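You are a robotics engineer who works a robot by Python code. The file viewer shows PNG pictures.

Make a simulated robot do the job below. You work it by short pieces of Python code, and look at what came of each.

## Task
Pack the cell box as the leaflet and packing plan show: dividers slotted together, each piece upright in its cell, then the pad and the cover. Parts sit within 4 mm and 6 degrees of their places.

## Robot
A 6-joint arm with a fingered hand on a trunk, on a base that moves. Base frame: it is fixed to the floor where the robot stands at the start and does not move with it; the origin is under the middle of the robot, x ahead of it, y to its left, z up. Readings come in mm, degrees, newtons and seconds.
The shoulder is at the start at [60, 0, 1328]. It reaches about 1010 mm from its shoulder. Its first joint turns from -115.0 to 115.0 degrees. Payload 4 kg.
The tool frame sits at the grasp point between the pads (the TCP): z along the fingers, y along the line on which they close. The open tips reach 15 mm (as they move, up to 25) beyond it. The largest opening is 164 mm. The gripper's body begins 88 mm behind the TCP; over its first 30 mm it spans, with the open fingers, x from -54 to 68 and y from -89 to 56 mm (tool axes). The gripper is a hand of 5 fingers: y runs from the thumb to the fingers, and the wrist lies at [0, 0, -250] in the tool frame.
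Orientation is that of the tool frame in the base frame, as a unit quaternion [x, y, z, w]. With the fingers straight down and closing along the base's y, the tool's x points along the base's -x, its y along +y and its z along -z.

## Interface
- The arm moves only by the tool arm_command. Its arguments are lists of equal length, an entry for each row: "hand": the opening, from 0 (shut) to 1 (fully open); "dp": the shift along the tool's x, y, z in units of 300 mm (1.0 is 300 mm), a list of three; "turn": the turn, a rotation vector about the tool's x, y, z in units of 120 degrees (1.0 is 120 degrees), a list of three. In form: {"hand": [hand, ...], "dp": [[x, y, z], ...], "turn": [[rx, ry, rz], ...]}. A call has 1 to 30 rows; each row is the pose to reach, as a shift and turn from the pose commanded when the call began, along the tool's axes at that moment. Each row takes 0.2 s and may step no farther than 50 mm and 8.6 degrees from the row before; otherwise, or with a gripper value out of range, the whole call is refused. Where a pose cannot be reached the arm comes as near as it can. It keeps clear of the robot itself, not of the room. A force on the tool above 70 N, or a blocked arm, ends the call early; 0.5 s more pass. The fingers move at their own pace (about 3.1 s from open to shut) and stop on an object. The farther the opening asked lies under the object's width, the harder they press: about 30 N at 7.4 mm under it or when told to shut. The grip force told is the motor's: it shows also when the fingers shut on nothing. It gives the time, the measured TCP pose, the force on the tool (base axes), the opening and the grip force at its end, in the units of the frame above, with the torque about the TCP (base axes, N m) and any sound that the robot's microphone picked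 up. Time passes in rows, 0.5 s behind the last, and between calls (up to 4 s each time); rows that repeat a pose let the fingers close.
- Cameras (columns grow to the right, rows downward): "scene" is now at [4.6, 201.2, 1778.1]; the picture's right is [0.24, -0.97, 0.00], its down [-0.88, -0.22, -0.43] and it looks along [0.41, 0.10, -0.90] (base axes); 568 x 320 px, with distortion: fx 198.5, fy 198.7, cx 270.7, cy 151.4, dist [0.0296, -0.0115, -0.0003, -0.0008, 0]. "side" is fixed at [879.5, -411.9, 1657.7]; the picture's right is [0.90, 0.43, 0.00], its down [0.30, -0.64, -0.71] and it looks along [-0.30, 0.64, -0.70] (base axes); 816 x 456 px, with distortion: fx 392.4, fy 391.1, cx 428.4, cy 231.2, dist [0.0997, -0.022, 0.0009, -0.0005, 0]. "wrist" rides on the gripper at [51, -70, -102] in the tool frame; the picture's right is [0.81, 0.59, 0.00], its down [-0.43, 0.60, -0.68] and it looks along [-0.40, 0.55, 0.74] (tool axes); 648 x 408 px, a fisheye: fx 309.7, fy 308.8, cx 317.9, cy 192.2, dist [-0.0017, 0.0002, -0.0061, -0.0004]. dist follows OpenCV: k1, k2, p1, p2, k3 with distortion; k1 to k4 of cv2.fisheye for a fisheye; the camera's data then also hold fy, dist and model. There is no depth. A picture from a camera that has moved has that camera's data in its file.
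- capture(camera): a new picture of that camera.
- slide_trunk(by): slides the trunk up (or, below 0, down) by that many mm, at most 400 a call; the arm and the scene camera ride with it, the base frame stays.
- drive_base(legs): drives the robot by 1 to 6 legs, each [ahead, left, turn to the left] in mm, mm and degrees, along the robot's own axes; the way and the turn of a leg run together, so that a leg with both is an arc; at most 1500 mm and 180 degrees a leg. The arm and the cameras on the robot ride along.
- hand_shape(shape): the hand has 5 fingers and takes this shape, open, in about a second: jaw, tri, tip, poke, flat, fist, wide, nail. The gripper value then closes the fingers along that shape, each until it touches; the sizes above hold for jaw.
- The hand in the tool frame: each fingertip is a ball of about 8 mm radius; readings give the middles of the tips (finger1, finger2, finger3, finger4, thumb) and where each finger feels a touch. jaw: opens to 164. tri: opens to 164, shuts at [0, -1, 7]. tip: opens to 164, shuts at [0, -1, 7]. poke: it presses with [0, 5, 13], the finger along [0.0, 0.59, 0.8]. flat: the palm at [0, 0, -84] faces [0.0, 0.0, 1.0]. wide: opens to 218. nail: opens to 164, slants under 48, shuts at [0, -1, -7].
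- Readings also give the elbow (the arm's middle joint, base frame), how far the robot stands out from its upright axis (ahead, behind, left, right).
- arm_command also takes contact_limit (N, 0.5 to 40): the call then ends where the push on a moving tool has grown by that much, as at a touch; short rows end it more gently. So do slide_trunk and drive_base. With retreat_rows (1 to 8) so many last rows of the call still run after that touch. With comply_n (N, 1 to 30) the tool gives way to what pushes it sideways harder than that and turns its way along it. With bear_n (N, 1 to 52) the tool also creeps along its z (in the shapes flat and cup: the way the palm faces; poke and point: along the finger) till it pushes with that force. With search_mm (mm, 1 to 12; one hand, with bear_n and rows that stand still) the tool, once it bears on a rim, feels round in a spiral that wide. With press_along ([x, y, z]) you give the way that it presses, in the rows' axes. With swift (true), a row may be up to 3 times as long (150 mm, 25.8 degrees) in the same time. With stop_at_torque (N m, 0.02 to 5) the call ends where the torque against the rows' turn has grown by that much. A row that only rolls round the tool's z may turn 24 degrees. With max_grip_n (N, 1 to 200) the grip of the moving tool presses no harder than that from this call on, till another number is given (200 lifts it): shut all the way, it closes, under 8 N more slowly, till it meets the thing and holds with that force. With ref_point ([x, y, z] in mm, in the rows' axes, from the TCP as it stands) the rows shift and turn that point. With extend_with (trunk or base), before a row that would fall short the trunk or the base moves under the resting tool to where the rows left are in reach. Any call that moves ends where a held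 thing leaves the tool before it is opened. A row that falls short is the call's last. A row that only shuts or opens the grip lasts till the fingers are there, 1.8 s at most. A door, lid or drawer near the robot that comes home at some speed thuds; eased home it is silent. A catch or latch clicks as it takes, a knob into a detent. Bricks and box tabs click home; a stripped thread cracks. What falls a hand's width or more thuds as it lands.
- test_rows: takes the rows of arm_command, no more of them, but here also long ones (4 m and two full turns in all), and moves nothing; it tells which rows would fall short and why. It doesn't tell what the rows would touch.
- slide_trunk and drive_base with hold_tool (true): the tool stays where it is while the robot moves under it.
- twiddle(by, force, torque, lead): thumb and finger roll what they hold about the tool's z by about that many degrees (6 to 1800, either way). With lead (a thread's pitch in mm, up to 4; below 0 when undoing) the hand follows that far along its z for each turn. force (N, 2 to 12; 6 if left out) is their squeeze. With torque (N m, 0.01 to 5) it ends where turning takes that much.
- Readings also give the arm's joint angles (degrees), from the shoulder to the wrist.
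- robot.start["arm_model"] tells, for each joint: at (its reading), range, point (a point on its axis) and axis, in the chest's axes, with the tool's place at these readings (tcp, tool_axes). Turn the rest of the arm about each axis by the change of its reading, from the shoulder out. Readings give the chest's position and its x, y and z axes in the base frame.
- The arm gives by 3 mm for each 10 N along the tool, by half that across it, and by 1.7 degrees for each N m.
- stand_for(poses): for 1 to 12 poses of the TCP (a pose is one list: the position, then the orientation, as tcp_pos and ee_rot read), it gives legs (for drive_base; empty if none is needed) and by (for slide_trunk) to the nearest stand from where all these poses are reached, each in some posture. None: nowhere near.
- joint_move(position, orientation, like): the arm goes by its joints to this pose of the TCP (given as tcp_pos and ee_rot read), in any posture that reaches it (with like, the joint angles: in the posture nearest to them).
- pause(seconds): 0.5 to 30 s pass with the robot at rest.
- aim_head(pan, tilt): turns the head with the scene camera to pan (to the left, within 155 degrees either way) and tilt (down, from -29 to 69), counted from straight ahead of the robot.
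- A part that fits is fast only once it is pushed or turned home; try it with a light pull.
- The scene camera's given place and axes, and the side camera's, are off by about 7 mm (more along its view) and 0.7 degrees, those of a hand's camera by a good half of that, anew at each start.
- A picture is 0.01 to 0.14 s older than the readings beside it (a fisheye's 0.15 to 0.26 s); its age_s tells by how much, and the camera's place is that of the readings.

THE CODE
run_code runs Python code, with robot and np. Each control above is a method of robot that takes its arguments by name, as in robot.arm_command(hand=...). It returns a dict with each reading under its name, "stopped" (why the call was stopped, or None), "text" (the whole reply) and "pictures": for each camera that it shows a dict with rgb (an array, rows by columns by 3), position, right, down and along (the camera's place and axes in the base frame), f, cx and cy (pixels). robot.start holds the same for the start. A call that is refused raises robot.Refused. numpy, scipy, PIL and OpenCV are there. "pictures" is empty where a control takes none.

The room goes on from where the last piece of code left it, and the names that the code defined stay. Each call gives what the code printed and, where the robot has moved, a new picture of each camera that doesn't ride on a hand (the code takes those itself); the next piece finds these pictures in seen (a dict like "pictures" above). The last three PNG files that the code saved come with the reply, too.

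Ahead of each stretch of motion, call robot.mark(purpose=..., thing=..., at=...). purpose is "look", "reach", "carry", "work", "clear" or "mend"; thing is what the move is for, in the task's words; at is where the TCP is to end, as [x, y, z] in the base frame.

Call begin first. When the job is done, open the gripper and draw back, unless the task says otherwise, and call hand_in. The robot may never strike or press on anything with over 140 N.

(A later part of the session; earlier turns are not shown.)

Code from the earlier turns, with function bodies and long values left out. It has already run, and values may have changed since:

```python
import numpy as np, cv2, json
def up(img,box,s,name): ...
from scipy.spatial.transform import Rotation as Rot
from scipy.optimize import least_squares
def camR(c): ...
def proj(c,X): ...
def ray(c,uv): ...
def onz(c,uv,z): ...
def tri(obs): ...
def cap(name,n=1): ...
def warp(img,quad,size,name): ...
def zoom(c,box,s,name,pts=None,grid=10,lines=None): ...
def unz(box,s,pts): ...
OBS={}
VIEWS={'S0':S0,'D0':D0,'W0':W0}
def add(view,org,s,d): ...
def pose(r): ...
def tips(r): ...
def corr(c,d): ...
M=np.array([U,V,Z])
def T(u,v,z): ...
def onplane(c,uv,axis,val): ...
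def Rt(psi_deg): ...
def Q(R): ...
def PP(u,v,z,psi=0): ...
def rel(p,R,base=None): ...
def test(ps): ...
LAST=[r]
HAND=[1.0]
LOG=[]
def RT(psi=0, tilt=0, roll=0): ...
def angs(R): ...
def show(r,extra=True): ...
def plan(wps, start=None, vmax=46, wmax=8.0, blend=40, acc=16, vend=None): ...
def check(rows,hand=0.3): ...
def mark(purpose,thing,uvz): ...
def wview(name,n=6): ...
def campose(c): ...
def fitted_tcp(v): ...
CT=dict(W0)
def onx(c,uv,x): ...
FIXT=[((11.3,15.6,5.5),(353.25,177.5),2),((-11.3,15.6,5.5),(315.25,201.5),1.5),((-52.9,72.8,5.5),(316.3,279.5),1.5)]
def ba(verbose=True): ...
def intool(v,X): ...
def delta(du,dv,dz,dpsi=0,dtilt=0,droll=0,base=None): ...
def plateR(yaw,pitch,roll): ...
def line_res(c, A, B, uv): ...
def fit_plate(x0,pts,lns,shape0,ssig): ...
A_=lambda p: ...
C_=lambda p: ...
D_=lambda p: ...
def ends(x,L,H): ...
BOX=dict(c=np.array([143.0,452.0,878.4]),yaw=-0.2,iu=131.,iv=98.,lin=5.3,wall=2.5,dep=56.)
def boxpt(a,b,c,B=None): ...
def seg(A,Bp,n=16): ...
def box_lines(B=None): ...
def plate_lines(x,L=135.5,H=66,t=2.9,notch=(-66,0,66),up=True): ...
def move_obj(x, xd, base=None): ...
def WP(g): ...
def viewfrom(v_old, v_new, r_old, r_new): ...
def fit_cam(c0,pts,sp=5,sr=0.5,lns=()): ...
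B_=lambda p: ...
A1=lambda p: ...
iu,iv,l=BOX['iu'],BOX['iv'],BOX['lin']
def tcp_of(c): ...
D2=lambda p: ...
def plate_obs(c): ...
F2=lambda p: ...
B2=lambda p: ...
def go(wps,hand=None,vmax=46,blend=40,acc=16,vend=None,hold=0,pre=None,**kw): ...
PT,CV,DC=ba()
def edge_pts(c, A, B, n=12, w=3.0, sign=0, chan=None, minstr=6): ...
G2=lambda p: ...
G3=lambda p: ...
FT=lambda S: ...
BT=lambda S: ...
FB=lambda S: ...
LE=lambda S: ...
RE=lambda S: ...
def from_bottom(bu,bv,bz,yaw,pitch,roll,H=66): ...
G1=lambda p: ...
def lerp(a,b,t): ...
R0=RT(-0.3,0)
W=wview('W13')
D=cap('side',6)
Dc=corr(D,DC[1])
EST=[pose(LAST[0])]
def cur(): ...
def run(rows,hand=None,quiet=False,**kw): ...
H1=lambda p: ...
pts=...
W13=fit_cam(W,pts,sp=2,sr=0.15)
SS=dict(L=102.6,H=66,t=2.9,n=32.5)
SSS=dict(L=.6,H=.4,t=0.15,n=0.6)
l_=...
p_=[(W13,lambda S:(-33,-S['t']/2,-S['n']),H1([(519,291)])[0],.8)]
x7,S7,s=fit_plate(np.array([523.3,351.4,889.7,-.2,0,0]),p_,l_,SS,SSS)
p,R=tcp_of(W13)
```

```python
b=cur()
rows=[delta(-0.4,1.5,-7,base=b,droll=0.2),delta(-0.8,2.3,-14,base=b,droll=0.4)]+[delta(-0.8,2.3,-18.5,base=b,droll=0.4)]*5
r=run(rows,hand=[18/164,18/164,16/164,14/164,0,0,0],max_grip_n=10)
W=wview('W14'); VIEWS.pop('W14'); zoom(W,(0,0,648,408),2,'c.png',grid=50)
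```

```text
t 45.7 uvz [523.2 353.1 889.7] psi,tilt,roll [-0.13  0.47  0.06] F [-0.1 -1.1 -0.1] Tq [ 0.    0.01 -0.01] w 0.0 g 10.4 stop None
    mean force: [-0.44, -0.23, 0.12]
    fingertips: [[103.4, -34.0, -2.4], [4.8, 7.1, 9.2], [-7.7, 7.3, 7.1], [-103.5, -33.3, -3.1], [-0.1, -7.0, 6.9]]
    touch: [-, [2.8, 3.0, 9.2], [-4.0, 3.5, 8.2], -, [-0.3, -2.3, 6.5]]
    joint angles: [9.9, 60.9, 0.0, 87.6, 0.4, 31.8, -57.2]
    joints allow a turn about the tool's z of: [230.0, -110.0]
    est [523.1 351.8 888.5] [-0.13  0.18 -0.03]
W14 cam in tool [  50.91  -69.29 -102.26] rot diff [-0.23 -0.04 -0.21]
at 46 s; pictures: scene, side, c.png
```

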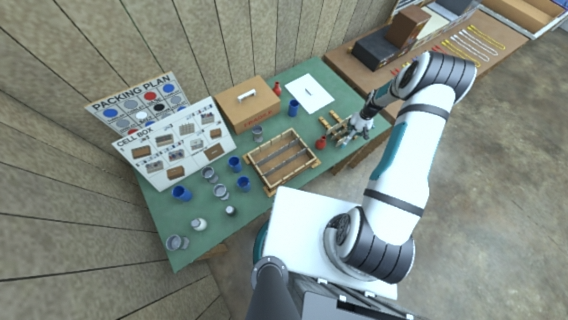

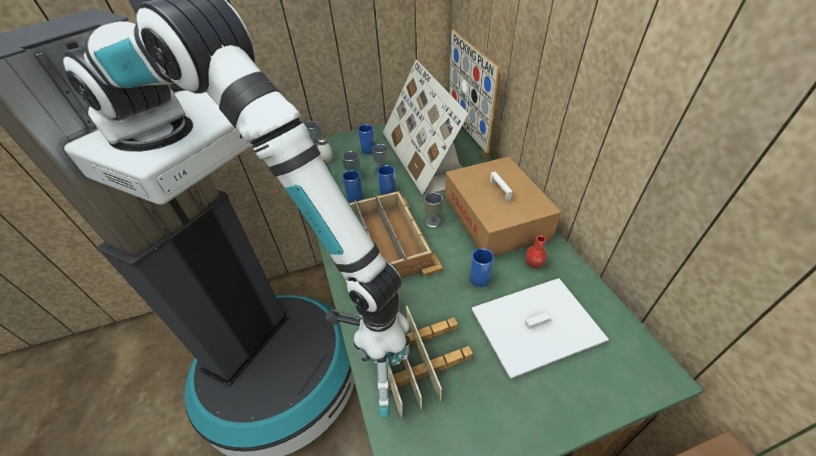

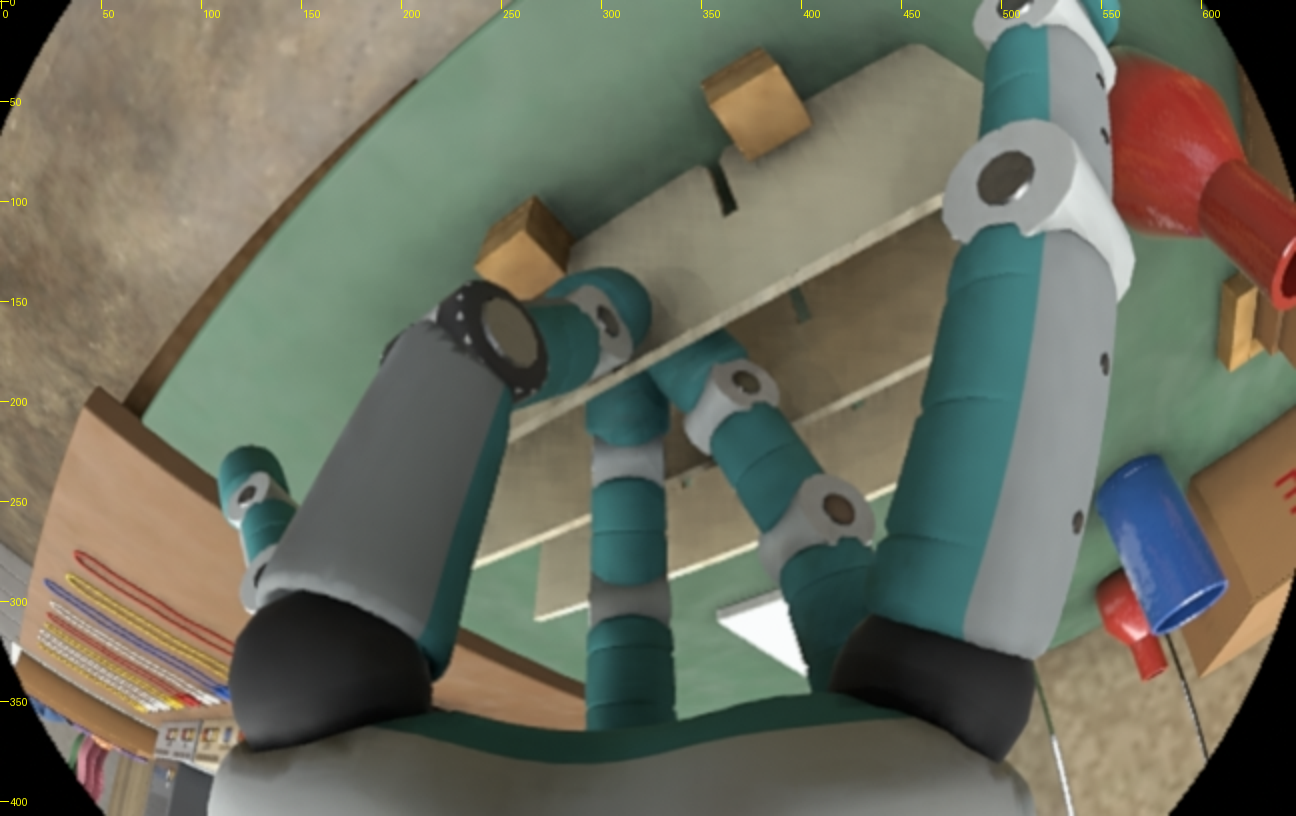

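```python
mark('carry','short divider',(78.5,452.3,888))
p,R=cur(); q=M@p; R1=RT(89.8,0)
r=go([((q[0],q[1],935),R),((q[0]-20,q[1]+5,1000),RT(8,0)),((120,445,1000),RT(80,0)),((78.5,452.3,985),R1),((78.5,452.3,964),R1)],hand=0,blend=30,acc=10,vend=4,hold=2)
W=wview('W15'); zoom(W,(0,0,648,408),2,'c.png',grid=50,lines=[proj(W,l) for l in box_lines()])
D=cap('side',6); Dc=corr(D,DC[1])
zoom(Dc,(320,150,440,270),8,'b.png')
Sx=cap('scene',6); Sc=corr(Sx,DC[0]); zoom(Sc,(235,120,315,200),10,'a.png')
```

```text
t 49.8 uvz [ 78.2 456.3 965.7] psi,tilt,roll [ 8.946e+01  1.100e-01 -5.000e-02] F [-0.1  0.  -0.5] Tq [-0.01 -0.01 -0.03] w 0.0 g 9.9 stop None
    mean force: [-0.3, -0.33, -0.58]
    fingertips: [[88.3, -28.9, 4.7], [6.6, 5.6, 8.3], [-6.1, 7.1, 7.0], [-98.9, -33.0, -0.1], [-0.1, -7.0, 6.9]]
    touch: [-, [4.2, 3.4, 8.1], [-4.0, 4.1, 6.6], -, [-0.1, -1.8, 6.6]]
    joint angles: [-42.2, 37.2, 0.0, 123.6, 0.1, 19.2, -94.5]
    joints allow a turn about the tool's z of: [260.0, -80.0]
    est [ 78.4 453.5 964.5] [ 8.97e+01  3.00e-02 -1.00e-02]
W15 cam in tool [  48.76  -71.82 -101.08] rot diff [ 0.03  0.09 -0.3 ]
at 50 s; pictures: scene, side, c.png, b.png, a.png
```

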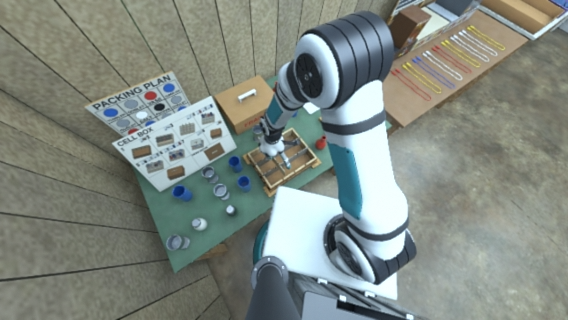

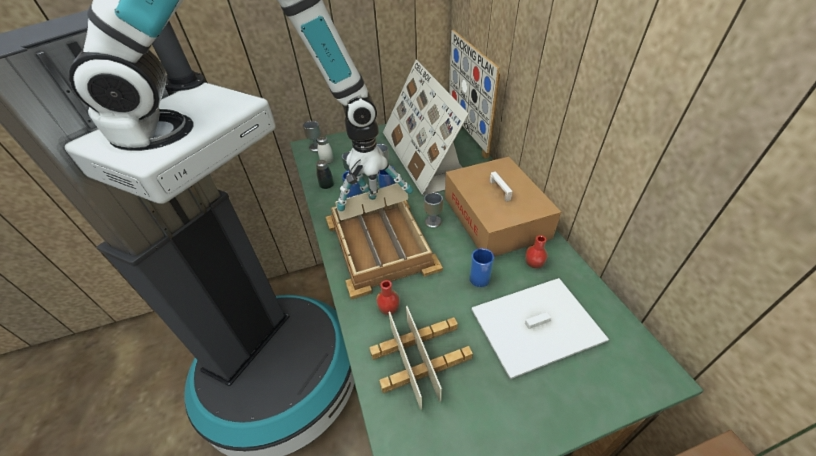

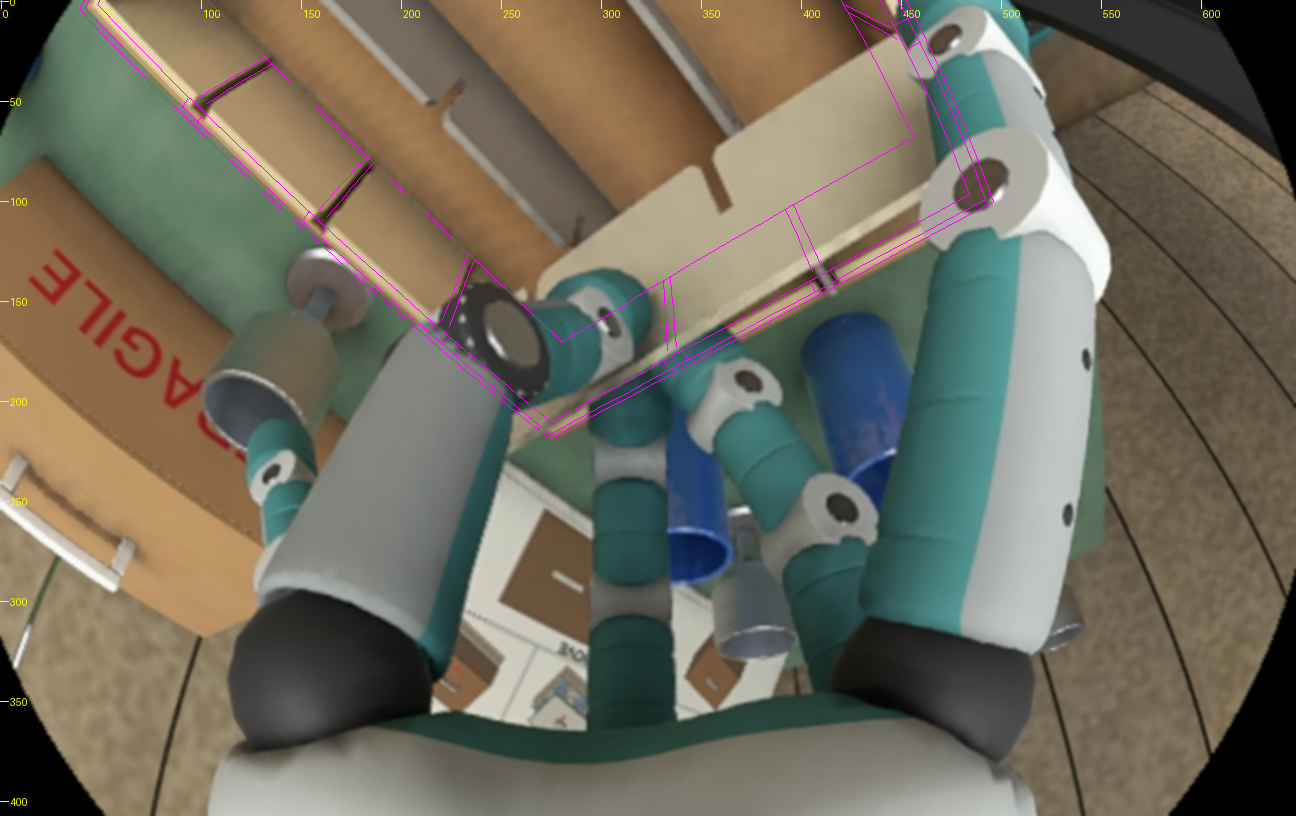

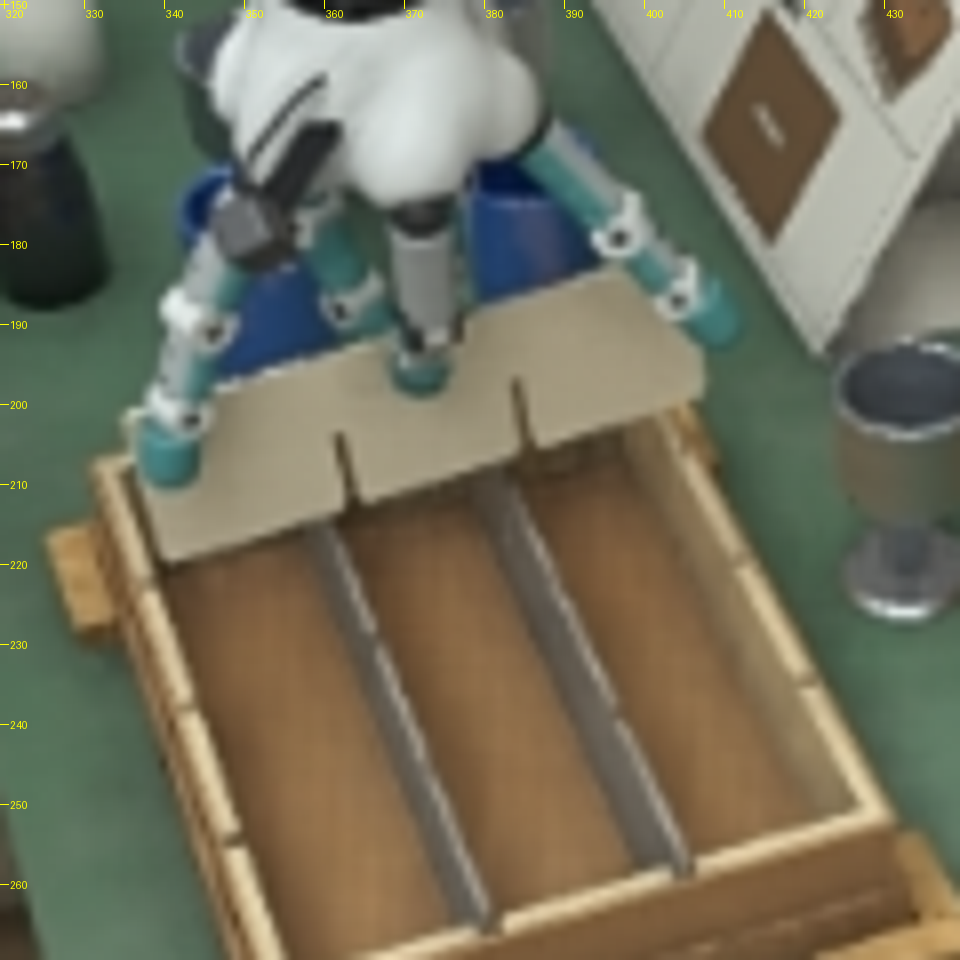

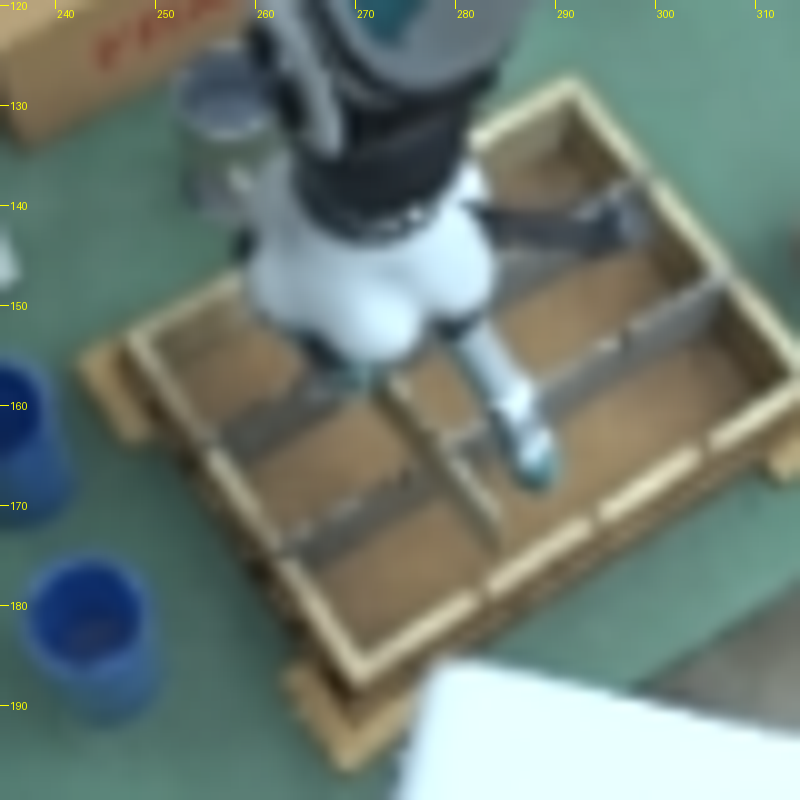

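```python
zoom(W,(30,0,310,180),4.5,'a.png',grid=20)
zoom(W,(240,0,480,240),4.5,'b.png',grid=20)
```

```text
at 50 s; pictures: a.png, b.png
```

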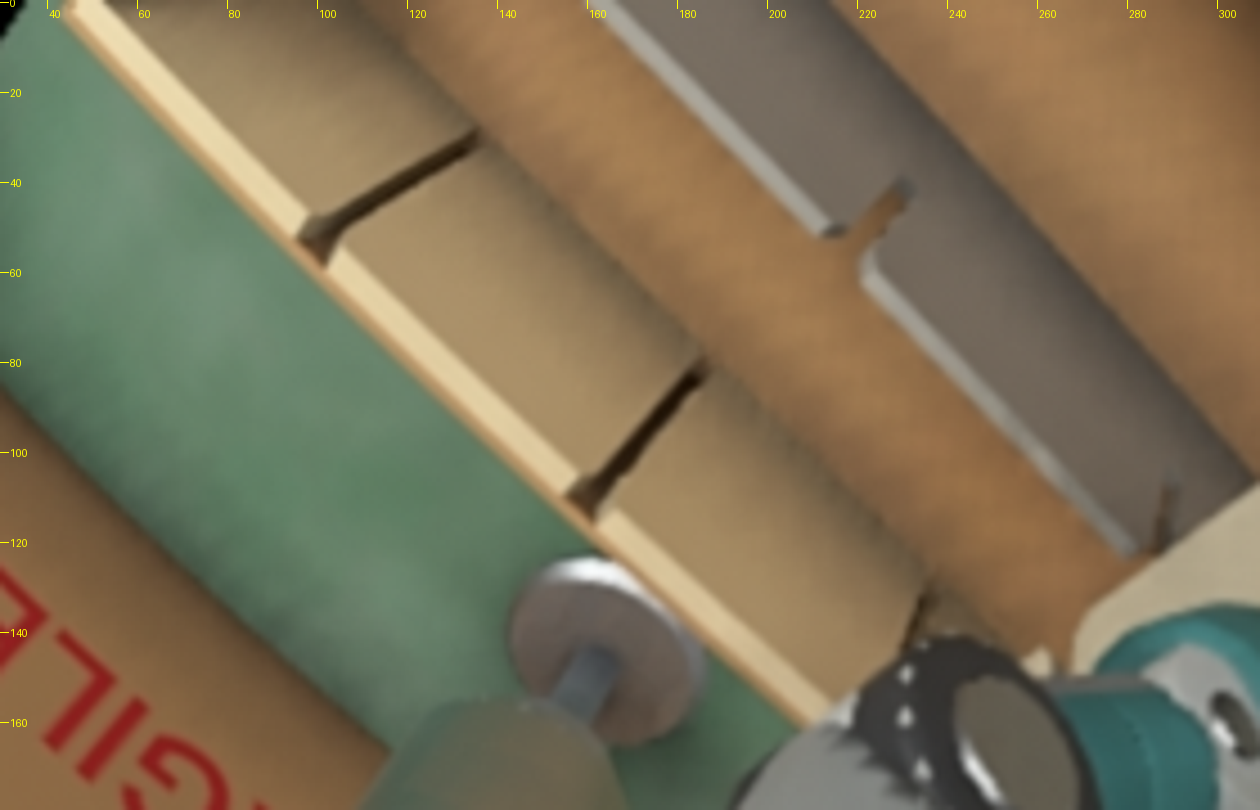

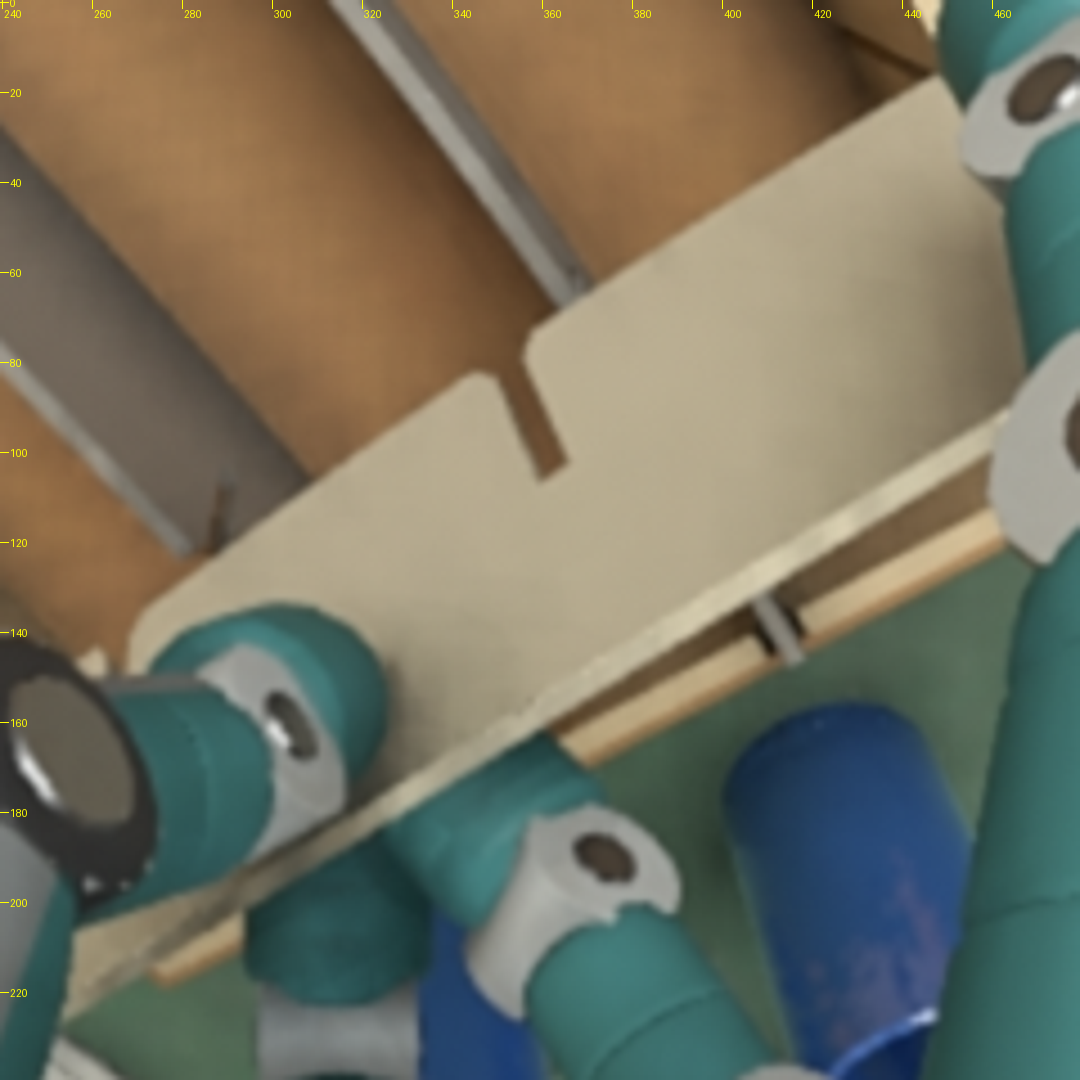

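```python
Ja=lambda p:unz((30,0),4.5,p); Jb=lambda p:unz((240,0),4.5,p); Jd=lambda p:unz((320,150),8,p); Js=lambda p:unz((235,120),10,p)
w_=BOX['wall']
pts=[(boxpt(66,iv+l/2,0),Ja([(323,240)])[0],.6),(boxpt(0,iv+l/2,0),Ja([(589,502)])[0],.6),(boxpt(66,iv,-56),Ja([(481,136)])[0],.8),(boxpt(0,iv,-56),Ja([(711,365)])[0],.8),
     (boxpt(0,33,10),Ja([(845,255)])[0],1),(boxpt(-61.2,33,10),Ja([(1131,551)])[0],1),(boxpt(-iu-l/2,-33,0),Jb([(778,632)])[0],.6),(boxpt(-iu-l-w_,iv+l+w_,0),Jb([(165,987)])[0],.7),(boxpt(-66,-iv,-56),Jb([(836,30)])[0],1)]
W15=fit_cam(W,pts,sp=2,sr=0.2,lns=[(boxpt(-iu-l-w_,-90,0),boxpt(-iu-l-w_,90,0),Jb([(590,767),(1002,545)]),.6),(boxpt(-100,iv+l+w_,0),boxpt(100,iv+l+w_,0),Ja([(75,20),(450,395),(795,724)]),.6)])
l_=[(W15,FT,Jb([(1005,410),(750,562),(520,706),(80,1000)]),.6),(W15,BT,Jb([(990,447),(800,570),(555,724),(390,826),(240,911)]),.6),(W15,FB,Jb([(935,76),(750,191),(540,326),(470,374),(300,492),(150,603)]),.5),
    (Dc,FB,Jd([(175,562),(340,514),(370,504),(520,455),(545,447),(690,402)]),.4),(Dc,lambda S:((-100,0,0),(100,0,0)),Jd([(225,380),(345,345),(480,306),(610,270)]),.5),
    (Sc,lambda S:((-100,0,0),(100,0,0)),Js([(395,385),(490,515)]),.5)]
p_=[(W15,lambda S:(-33,-S['t']/2,-S['n']),Jb([(556,472)])[0],.6),(W15,lambda S:(-33,-S['t']/2,-S['H']),Jb([(505,351)])[0],.6),(W15,lambda S:(33,-S['t']/2,-S['H']),Jb([(120,628)])[0],.8),
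    (Dc,lambda S:(-33,-S['t']/2,-S['n']),Jd([(340,432)])[0],.5),(Dc,lambda S:(33,-S['t']/2,-S['n']),Jd([(517,378)])[0],.5)]
x8,S8,s=fit_plate(np.array([78,455,966,90,0,0]),p_,l_,SS,SSS); print(ends(x8,S8['L'],S8['H'])); print(s.fun.round(1))
print([(M@boxpt(-66,s*(iv+l),0)).round(1) for s in(-1,1)])
p,R=tcp_of(W15); print((M@p).round(1),angs(R).round(2))
zoom(W15,(30,0,510,260),2.7,'a.png',grid=20,lines=[proj(W15,l) for l in plate_lines(x8,102.6,notch=(-33,33),up=False)+box_lines()])
```

```text
cam shift uvz [1.7 1.7 2.4] rot [-0.28 -0.12  0.29] cost 14.4 max 2.2
pose [ 78.41 457.79 965.46  91.4   -2.98  -4.48] sd [0.6  0.43 0.81 0.27 0.45 0.36] {'L': np.float64(102.6), 'H': np.float64(66.1), 't': np.float64(3.0), 'n': np.float64(32.6)} cost 16.9 max 3.6
[[ 86.  358.9 894.3]
 [ 81.  563.8 904.9]
 [ 80.9 355.4 960.1]
 [ 75.9 560.2 970.8]]
[ 0.2 -0.1 -1.2  0.2  0.8 -0.7 -0.7  0.  -0.2 -0.5  0.1  1.7  1.5 -3.6
  1.1 -0.8 -1.7 -1.7  0.9 -0.1 -0.9 -0.1 -0.2  0.6  0.6 -0.4  1.   0.8
  0.6  0.6  1.1 -0.8 -0.4  0.1  1.1  1.   0.6  0.   0.4  0.7  0.2  0.
  0.3 -0.1  0.3 -0.6 -0.9]
[array([ 77.9, 349.5, 879.5]), array([ 78.7, 555.1, 879.5])]
[ 82.2 457.  965.6] [89.71  0.2   0.17]
at 50 s; pictures: a.png
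```

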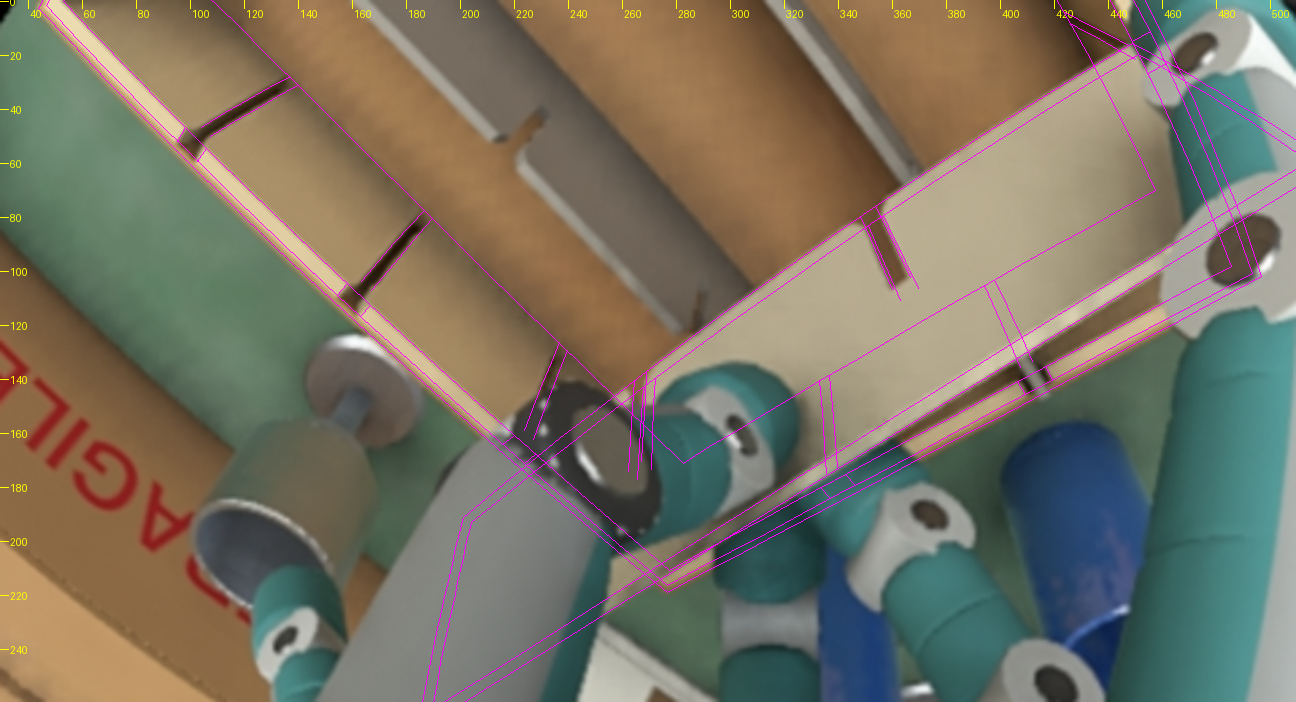

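```python
g=move_obj(x8,from_bottom(78.3,452.3,893.5,89.8,0,0))
print((M@g[0]).round(1),angs(g[1]).round(2))
r=go([WP(g)],hand=0,acc=8,vend=6,hold=1)
W=wview('W16'); 
D=cap('side',6); Dc=corr(D,DC[1])
zoom(Dc,(320,150,440,270),8,'c.png')
zoom(W,(30,0,310,180),4.5,'a.png',grid=20)
zoom(W,(240,0,480,240),4.5,'b.png',grid=20)
```

```text
[ 78.1 448.  958.8] [88.34  3.14 -4.41]
t 50.9 uvz [ 77.7 449.2 959. ] psi,tilt,roll [88.29  3.15 -4.67] F [ 0.2 -0.4 -0.4] Tq [-0.01 -0.01 -0.04] w 0.0 g 10.3 stop None
    fingertips: [[88.3, -28.9, 4.7], [6.6, 5.6, 8.3], [-6.1, 7.1, 7.0], [-98.9, -33.0, -0.1], [-0.1, -7.0, 6.9]]
    touch: [-, [3.7, 3.0, 7.3], [-3.1, 3.9, 7.7], -, [-0.2, -1.9, 6.6]]
    joint angles: [-39.6, 38.9, 0.0, 121.6, 10.7, 23.4, -105.5]
    joints allow a turn about the tool's z of: [270.0, -60.0]
    est [ 78.  448.3 958.9] [88.32  3.14 -4.49]
W16 cam in tool [  51.53  -71.29 -101.36] rot diff [-0.03 -0.01 -0.24]
at 51 s; pictures: scene, side, c.png, a.png, b.png
```

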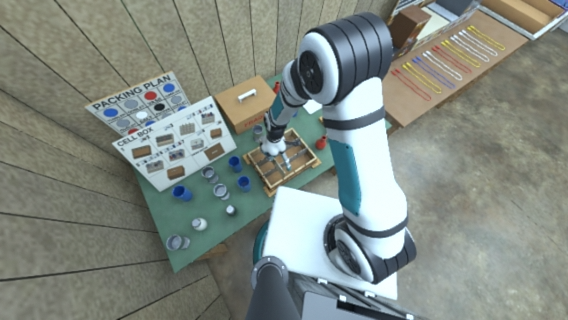

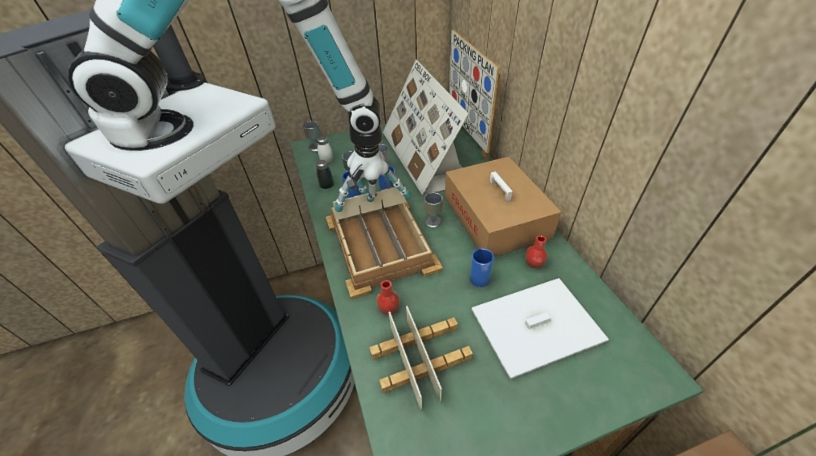

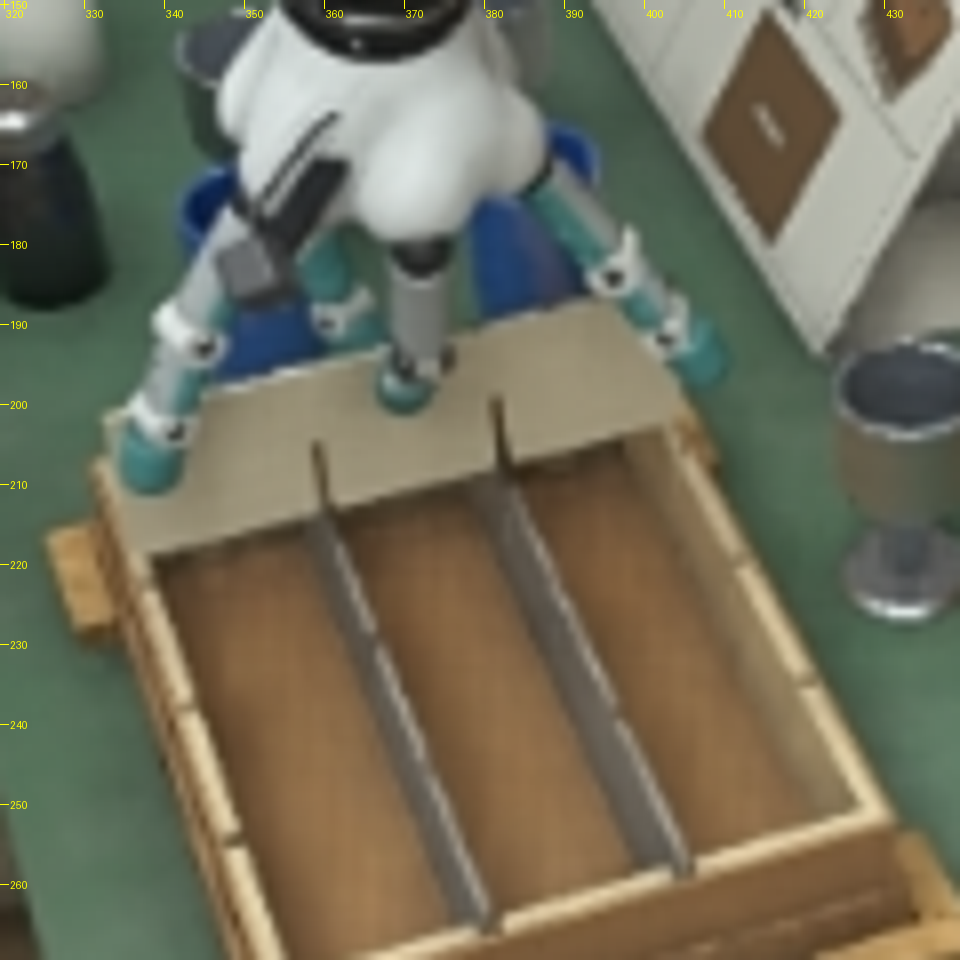

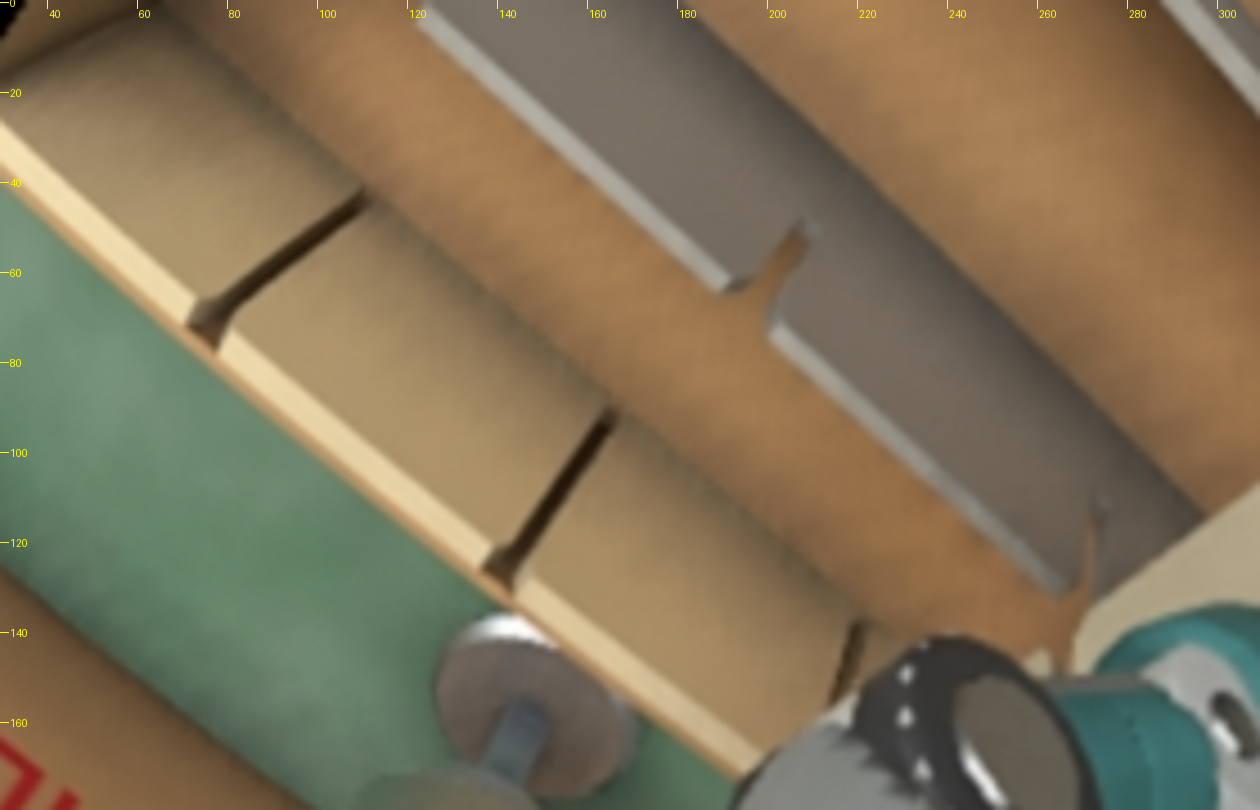

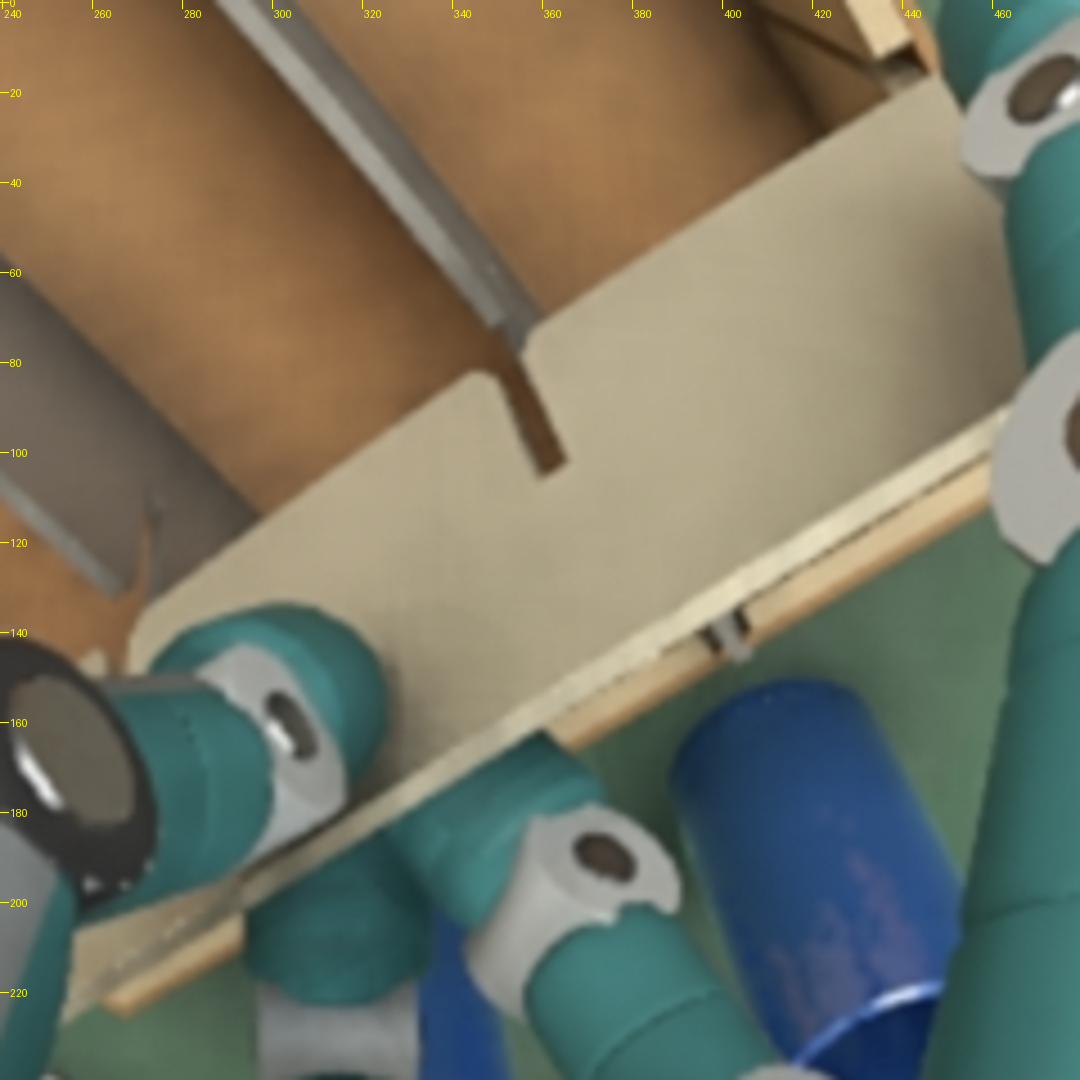

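```python
pts16=[(boxpt(66,iv+l/2,0),Ja([(213,323)])[0],.6),(boxpt(0,iv+l/2,0),Ja([(505,570)])[0],.6),(boxpt(66,iv,-56),Ja([(371,194)])[0],.8),(boxpt(0,iv,-56),Ja([(618,409)])[0],.8),
     (boxpt(0,33,10),Ja([(751,309)])[0],1),(boxpt(-61.2,33,10),Ja([(1066,592)])[0],1),(boxpt(-iu-l/2,-33,0),Jb([(725,633)])[0],.6),(boxpt(-iu-l-w_,iv+l+w_,0),Jb([(125,1018)])[0],.7),(boxpt(-61.5,-iv,0),Jb([(878,59)])[0],.7),(boxpt(-61.2,-33,10),Jb([(499,322)])[0],1)]
W16=fit_cam(W,pts16,sp=3,sr=0.2,lns=[(boxpt(-iu-l-w_,-90,0),boxpt(-iu-l-w_,90,0),Jb([(578,750),(988,500)]),.6),(boxpt(-100,iv+l+w_,0),boxpt(100,iv+l+w_,0),Ja([(10,190),(400,512),(735,781)]),.6)])
lw=[(W16,)+o[1:] for o in l_[:3]]; pw=[(W16,)+o[1:] for o in p_[:3]]
l2=lw+[(Dc,FB,Jd([(160,553),(300,517),(345,506),(480,472),(530,460),(660,425)]),.4),(Dc,lambda S:((-100,0,0),(100,0,0)),Jd([(225,387),(330,358),(480,328),(590,303)]),.6)]
p2=pw+[(Dc,lambda S:(-33,-S['t']/2,-S['n']),Jd([(317,442)])[0],.5),(Dc,lambda S:(33,-S['t']/2,-S['n']),Jd([(496,397)])[0],.5)]
x9,S9,s=fit_plate(np.array([78,452,959,90,0,0]),p2,l2,SS,SSS); print(ends(x9,S9['L'],S9['H'])); print(s.fun.round(1))
p,R=tcp_of(W16); print((M@p).round(1),angs(R).round(2))
```

```text
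cam shift uvz [3.7 5.6 1.1] rot [-0.29 -0.17  0.82] cost 19.0 max 4.1
pose [ 8.1210e+01  4.5311e+02  9.6135e+02  9.0440e+01 -1.0000e-02  5.5000e-01] sd [0.81 0.44 0.97 0.31 0.47 0.41] {'L': np.float64(102.6), 'H': np.float64(66.0), 't': np.float64(3.0), 'n': np.float64(32.5)} cost 15.5 max 3.8
[[ 81.4 350.5 895.3]
 [ 79.8 555.7 895.4]
 [ 82.  350.5 961.3]
 [ 80.4 555.7 961.4]]
[ 0.4 -0.4 -0.4 -0.2  0.   0.1  0.7 -0.2  1.2 -0.7  0.1  1.6  1.3 -3.8
  1.4 -0.6 -1.6 -1.6  0.9 -0.1 -0.8 -0.  -0.1  0.7  0.9 -1.  -0.7 -0.4
  0.2  0.6  0.6 -0.3 -0.8  0.8  1.4  0.  -0.   0.5 -0.   0.3  0.1  0.2
  0.1 -0.   0.1]
[ 83.  452.6 958.8] [88.87  3.07 -4.1 ]
at 51 s; pictures: none, as the robot has not moved
```

```python
# structured observations: (view, lambda B: local xyz, uv, sigma)
BO=[];BL=[]
def bo(v,f,uv,s=.6): BO.append((v,f,np.array(uv,float).ravel(),s))
def bl(v,f,uv,s=.6): BL.append((v,f,np.array(uv,float),s))
iFR=lambda B:(B['iu'],-B['iv'],0); iBR=lambda B:(B['iu'],B['iv'],0); iBL=lambda B:(-B['iu'],B['iv'],0); oBL=lambda B:(-B['iu']-B['lin'],B['iv']+B['lin'],0)
wBL=lambda B:(-B['iu']-B['lin']-B['wall'],B['iv']+B['lin']+B['wall'],0)
sR=lambda k:(lambda B:(B['iu']+B['lin']/2,k*B['p']/2,0)); sL=lambda k:(lambda B:(-B['iu']-B['lin']/2,k*B['p']/2,0))
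sF=lambda k:(lambda B:(k*B['p'],-B['iv']-B['lin']/2,0)); sB=lambda k:(lambda B:(k*B['p'],B['iv']+B['lin']/2,0))
fB=lambda k:(lambda B:(k*B['p'],B['iv'],-B['dep'])); fR=lambda k:(lambda B:(B['iu'],k*B['p']/2,-B['dep']))
wallL=lambda B:((-B['iu']-B['lin']-B['wall'],-90,0),(-B['iu']-B['lin']-B['wall'],90,0)); wallB=lambda B:((-100,B['iv']+B['lin']+B['wall'],0),(100,B['iv']+B['lin']+B['wall'],0))
for v in ['W5','W6','W7']:
    bo(v,iFR,OBS['iFR'][v]); bo(v,sR(-1),OBS['sRf'][v]); bo(v,sF(1),OBS['sF3'][v]); bo(v,oBL,OBS['oBL'][v])
    if v in OBS['iBL']: bo(v,iBL,OBS['iBL'][v])
bo('W5',fR(-1),B_((612,521)),.8); bo('W6',fR(-1),F2((291,235)),.8); bo('W7',fR(-1),F2((253,288)),1)
bo('W5',lambda B:(-B['p']+B['fl'],B['iv']+B['lin'],0),A1((278,799)),.7)
bo('W6',lambda B:(-B['iu'],B['p']/2-B['fl'],0),A1((738,46)),.7); bo('W7',lambda B:(-B['iu'],B['p']/2-B['fl'],0),F2((1184,69)),.7)
g=lambda p:unz((100,20),4,[p])[0]
for f,p in [(iFR,(88,535)),(sF(1),(240,329)),(sF(0),(505,71)),(iBR,(710,1006)),(lambda B:(B['iu'],-B['p']/2-B['fl'],0),(301,712))]: bo('W10',f,g(p))
bo('W10',fB(-1),G2([(714,524)]),1); bl('W10',wallB,G2([(602,759),(730,703),(365,848)]))
for f,p in [(iFR,(96,578)),(sF(1),(233,368)),(sF(0),(504,82)),(iBR,(766,1058)),(lambda B:(B['iu'],-B['p']/2-B['fl'],0),(326,762))]: bo('W11',f,G1(p))
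bo('W11',oBL,G2([(1066,594)]))
for f,p in [(sB(1),(323,240)),(sB(0),(589,502)),(fB(1),(481,136)),(fB(0),(711,365)),(lambda B:(0,B['p']/2,10),(845,255))]: bo('W15',f,Ja([p]),.7)
bo('W15',sL(-1),Jb([(778,632)])); bo('W15',wBL,Jb([(165,987)])); bl('W15',wallL,Jb([(590,767),(1002,545)])); bl('W15',wallB,Ja([(75,20),(450,395),(795,724)]))
for f,p in [(sB(1),(213,323)),(sB(0),(505,570)),(fB(1),(371,194)),(fB(0),(618,409)),(lambda B:(0,B['p']/2,10),(751,309))]: bo('W16',f,Ja([p]),.7)
bo('W16',sL(-1),Jb([(725,633)])); bo('W16',wBL,Jb([(125,1018)])); bl('W16',wallL,Jb([(578,750),(988,500)])); bl('W16',wallB,Ja([(10,190),(400,512),(735,781)]))
bo('W16',lambda B:(-B['p']+B['fl'],-B['iv'],0),Jb([(878,59)]),.7)
def meas_pose(v):
    a=pose(VIEWS[v]['_r']); b=campose(VIEWS[v]); return lerp(a,b,0.5)
def cam_at(p,R,he,intr=None):
    ct=corr(CT,he); c=dict(CT); c['position']=p+R@ct['position']; c['right'],c['down'],c['along']=camR(ct)@R.T
    if intr is not None: c['f']=CT['f']*(1+intr[0]); c['fy']=CT['fy']*(1+intr[0]); c['cx']=CT['cx']+intr[1]; c['cy']=CT['cy']+intr[2]
    return c
def sba(si=(0.002,.5,.5)):
    vs=sorted({o[0] for o in BO}); keys=['iu','iv','lin','wall','dep','p','fl']; k0=np.array([131,97.5,5.3,2.5,56,66,4.5]); ks=np.array([1,1,.5,.5,1,.3,.5])
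    def unpack(x):
        B=dict(zip(keys,x[4:11])); B['c']=x[:3]; B['yaw']=x[3]; C={}
        for i,v in enumerate(vs):
            p,R=meas_pose(v); d=x[20+6*i:26+6*i]
            C[v]=cam_at(p+T(*d[:3]),Rot.from_rotvec(np.radians(T(*d[3:]))).as_matrix()@R,x[11:17],x[17:20])
        return B,C
    def res(x):
        B,C=unpack(x); r=[]
        for v,f,uv,s in BO: r.append((proj(C[v],boxpt(*f(B),B))[0]-uv)/s)
        for v,f,uv,s in BL: a,b=f(B); r.append(line_res(C[v],boxpt(*a,B),boxpt(*b,B),uv)/s)
        r+= [(x[4:11]-k0)/ks,x[11:17]/np.array([2.5,2.5,4,.4,.4,.4]),x[17:20]/np.array(si),x[20:]/np.array([1,1,1.2,.15,.15,.15]*len(vs))]
        ct=cam_at(np.zeros(3),np.eye(3),x[11:17],x[17:20])
        for P,uv,s in FIXT: r.append((proj(ct,P)[0]-uv)/s)
        return np.concatenate(r)
    s=least_squares(res,np.r_[144,452,879.5,-.2,k0,np.zeros(9+6*len(vs))],loss='soft_l1',f_scale=2,x_scale='jac')
    B,C=unpack(s.x); print('cost',round(s.cost,1),{k:np.round(v,2) for k,v in B.items()}); print('he',s.x[11:17].round(2),'intr',s.x[17:20].round(4))
    for i,v in enumerate(vs): print(v,s.x[20+6*i:26+6*i].round(2),[round(float(np.linalg.norm(proj(C[v],boxpt(*f(B),B))[0]-uv)),1) for vv,f,uv,_ in BO if vv==v])
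    return B,C,s.x
B1,C1,xs=sba()
B2_,C2,xs2=sba((0.02,5,5))
```

```text
cost 60.1 {'iu': np.float64(130.89), 'iv': np.float64(97.43), 'lin': np.float64(5.72), 'wall': np.float64(2.49), 'dep': np.float64(54.76), 'p': np.float64(66.21), 'fl': np.float64(3.79), 'c': array([143.28, 449.76, 881.31]), 'yaw': np.float64(-0.2)}
he [ 0.94 -0.28 -3.57  0.23  0.01  0.23] intr [-0.002   0.1093  0.0375]
W10 [-0.22  1.04  0.44  0.05 -0.05  0.04] [0.7, 0.4, 0.3, 0.1, 0.3, 0.5]
W11 [ 0.    0.55 -0.34  0.07 -0.02 -0.06] [0.6, 0.7, 0.2, 0.5, 0.1, 0.1]
W15 [-0.49 -0.59  1.14 -0.15 -0.02  0.09] [0.6, 0.6, 1.4, 1.2, 0.8, 0.8, 0.3]
W16 [ 0.77  2.71  0.54  0.07 -0.3   0.36] [1.5, 0.6, 0.2, 0.3, 0.6, 0.8, 0.7, 0.6]
W5 [ 0.56 -0.75 -1.57  0.07 -0.05 -0.04] [0.5, 0.4, 0.2, 0.6, 1.4, 0.9]
W6 [ 0.08 -0.27 -1.15  0.02 -0.05 -0.1 ] [0.1, 0.5, 0.5, 0.4, 0.1, 0.5, 0.4]
W7 [-0.7  -2.34  0.74  0.09  0.03 -0.14] [1.0, 0.5, 0.6, 0.1, 0.6, 1.7, 0.7]
cost 57.9 {'iu': np.float64(130.88), 'iv': np.float64(97.36), 'lin': np.float64(5.74), 'wall': np.float64(2.5), 'dep': np.float64(54.71), 'p': np.float64(66.24), 'fl': np.float64(3.83), 'c': array([143.24, 449.66, 881.56]), 'yaw': np.float64(-0.29)}
he [ 1.02 -0.33 -2.16  0.22 -0.15  0.16] intr [-0.0088  1.1209 -0.2053]
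W10 [-0.21  0.99  0.35  0.04 -0.05  0.05] [0.6, 0.4, 0.2, 0.1, 0.3, 0.5]
W11 [ 0.06  0.47 -0.42  0.06 -0.03 -0.06] [0.4, 0.6, 0.2, 0.4, 0.1, 0.3]
W15 [-0.54 -0.52  1.1  -0.16  0.02  0.08] [0.5, 0.5, 1.6, 1.2, 1.0, 0.8, 0.3]
W16 [ 0.74  2.78  0.54  0.06 -0.24  0.36] [1.5, 0.6, 0.1, 0.3, 0.8, 0.8, 0.7, 0.6]
W5 [ 0.67 -0.73 -1.58  0.08 -0.05 -0.04] [0.4, 0.4, 0.1, 0.6, 1.4, 0.9]
W6 [ 0.08 -0.25 -1.07  0.01 -0.05 -0.11] [0.2, 0.6, 0.4, 0.4, 0.1, 0.5, 0.3]
W7 [-0.8  -2.36  0.9   0.07  0.04 -0.14] [0.6, 0.4, 0.6, 0.2, 0.5, 1.7, 0.4]
at 51 s; pictures: none, as the robot has not moved
```

```python
r=robot.pause(seconds=0.5); LAST[0]=r; LOG.append({k:v for k,v in r.items() if k!='pictures'}); show(r)
Wold=VIEWS['W16']['rgb']; W=wview('W17')
def shift_at(a,b,box):
    x0,y0,x1,y1=box; A=cv2.cvtColor(a[y0:y1,x0:x1],cv2.COLOR_RGB2GRAY).astype(np.float32); Bm=cv2.cvtColor(b[y0:y1,x0:x1],cv2.COLOR_RGB2GRAY).astype(np.float32)
    w=np.eye(2,3,dtype=np.float32); cc,w=cv2.findTransformECC(A,Bm,w,cv2.MOTION_TRANSLATION); return w[:,2].round(2)
for bx in [(60,35,125,90),(125,80,180,135),(180,35,225,85),(400,0,450,20),(385,130,430,170),(335,75,375,115)]: print(bx,shift_at(Wold,W['rgb'],bx))
D2_=cap('side',6); print(shift_at(D['rgb'],D2_['rgb'],(350,190,390,212)))
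```

```text
t 51.4 uvz [ 77.5 449.3 959. ] psi,tilt,roll [88.29  3.15 -4.67] F [-0.4  0.1 -0.6] Tq [-0.02  0.02 -0.01] w 0.0 g 10.1 stop None
    mean force: [-0.36, -0.2, -0.44]
    fingertips: [[88.3, -28.9, 4.7], [6.6, 5.6, 8.3], [-6.1, 7.1, 7.0], [-98.9, -33.0, -0.1], [-0.1, -7.0, 6.9]]
    touch: [-, [3.0, 3.0, 8.5], [-2.8, 4.4, 7.4], -, [0.1, -2.0, 6.4]]
    joint angles: [-39.6, 38.9, 0.0, 121.6, 10.7, 23.4, -105.5]
W17 cam in tool [  51.46  -71.07 -101.44] rot diff [-0.03 -0.01 -0.23]
(60, 35, 125, 90) [-3.67  3.55]
(125, 80, 180, 135) [-2.81  2.82]
(180, 35, 225, 85) [-3.65  1.91]
(400, 0, 450, 20) [-3.61 -1.21]
(385, 130, 430, 170) [-2.97 -1.32]
(335, 75, 375, 115) [-0.55 -0.71]
[-0.16  0.11]
at 51 s; pictures: scene, side
```

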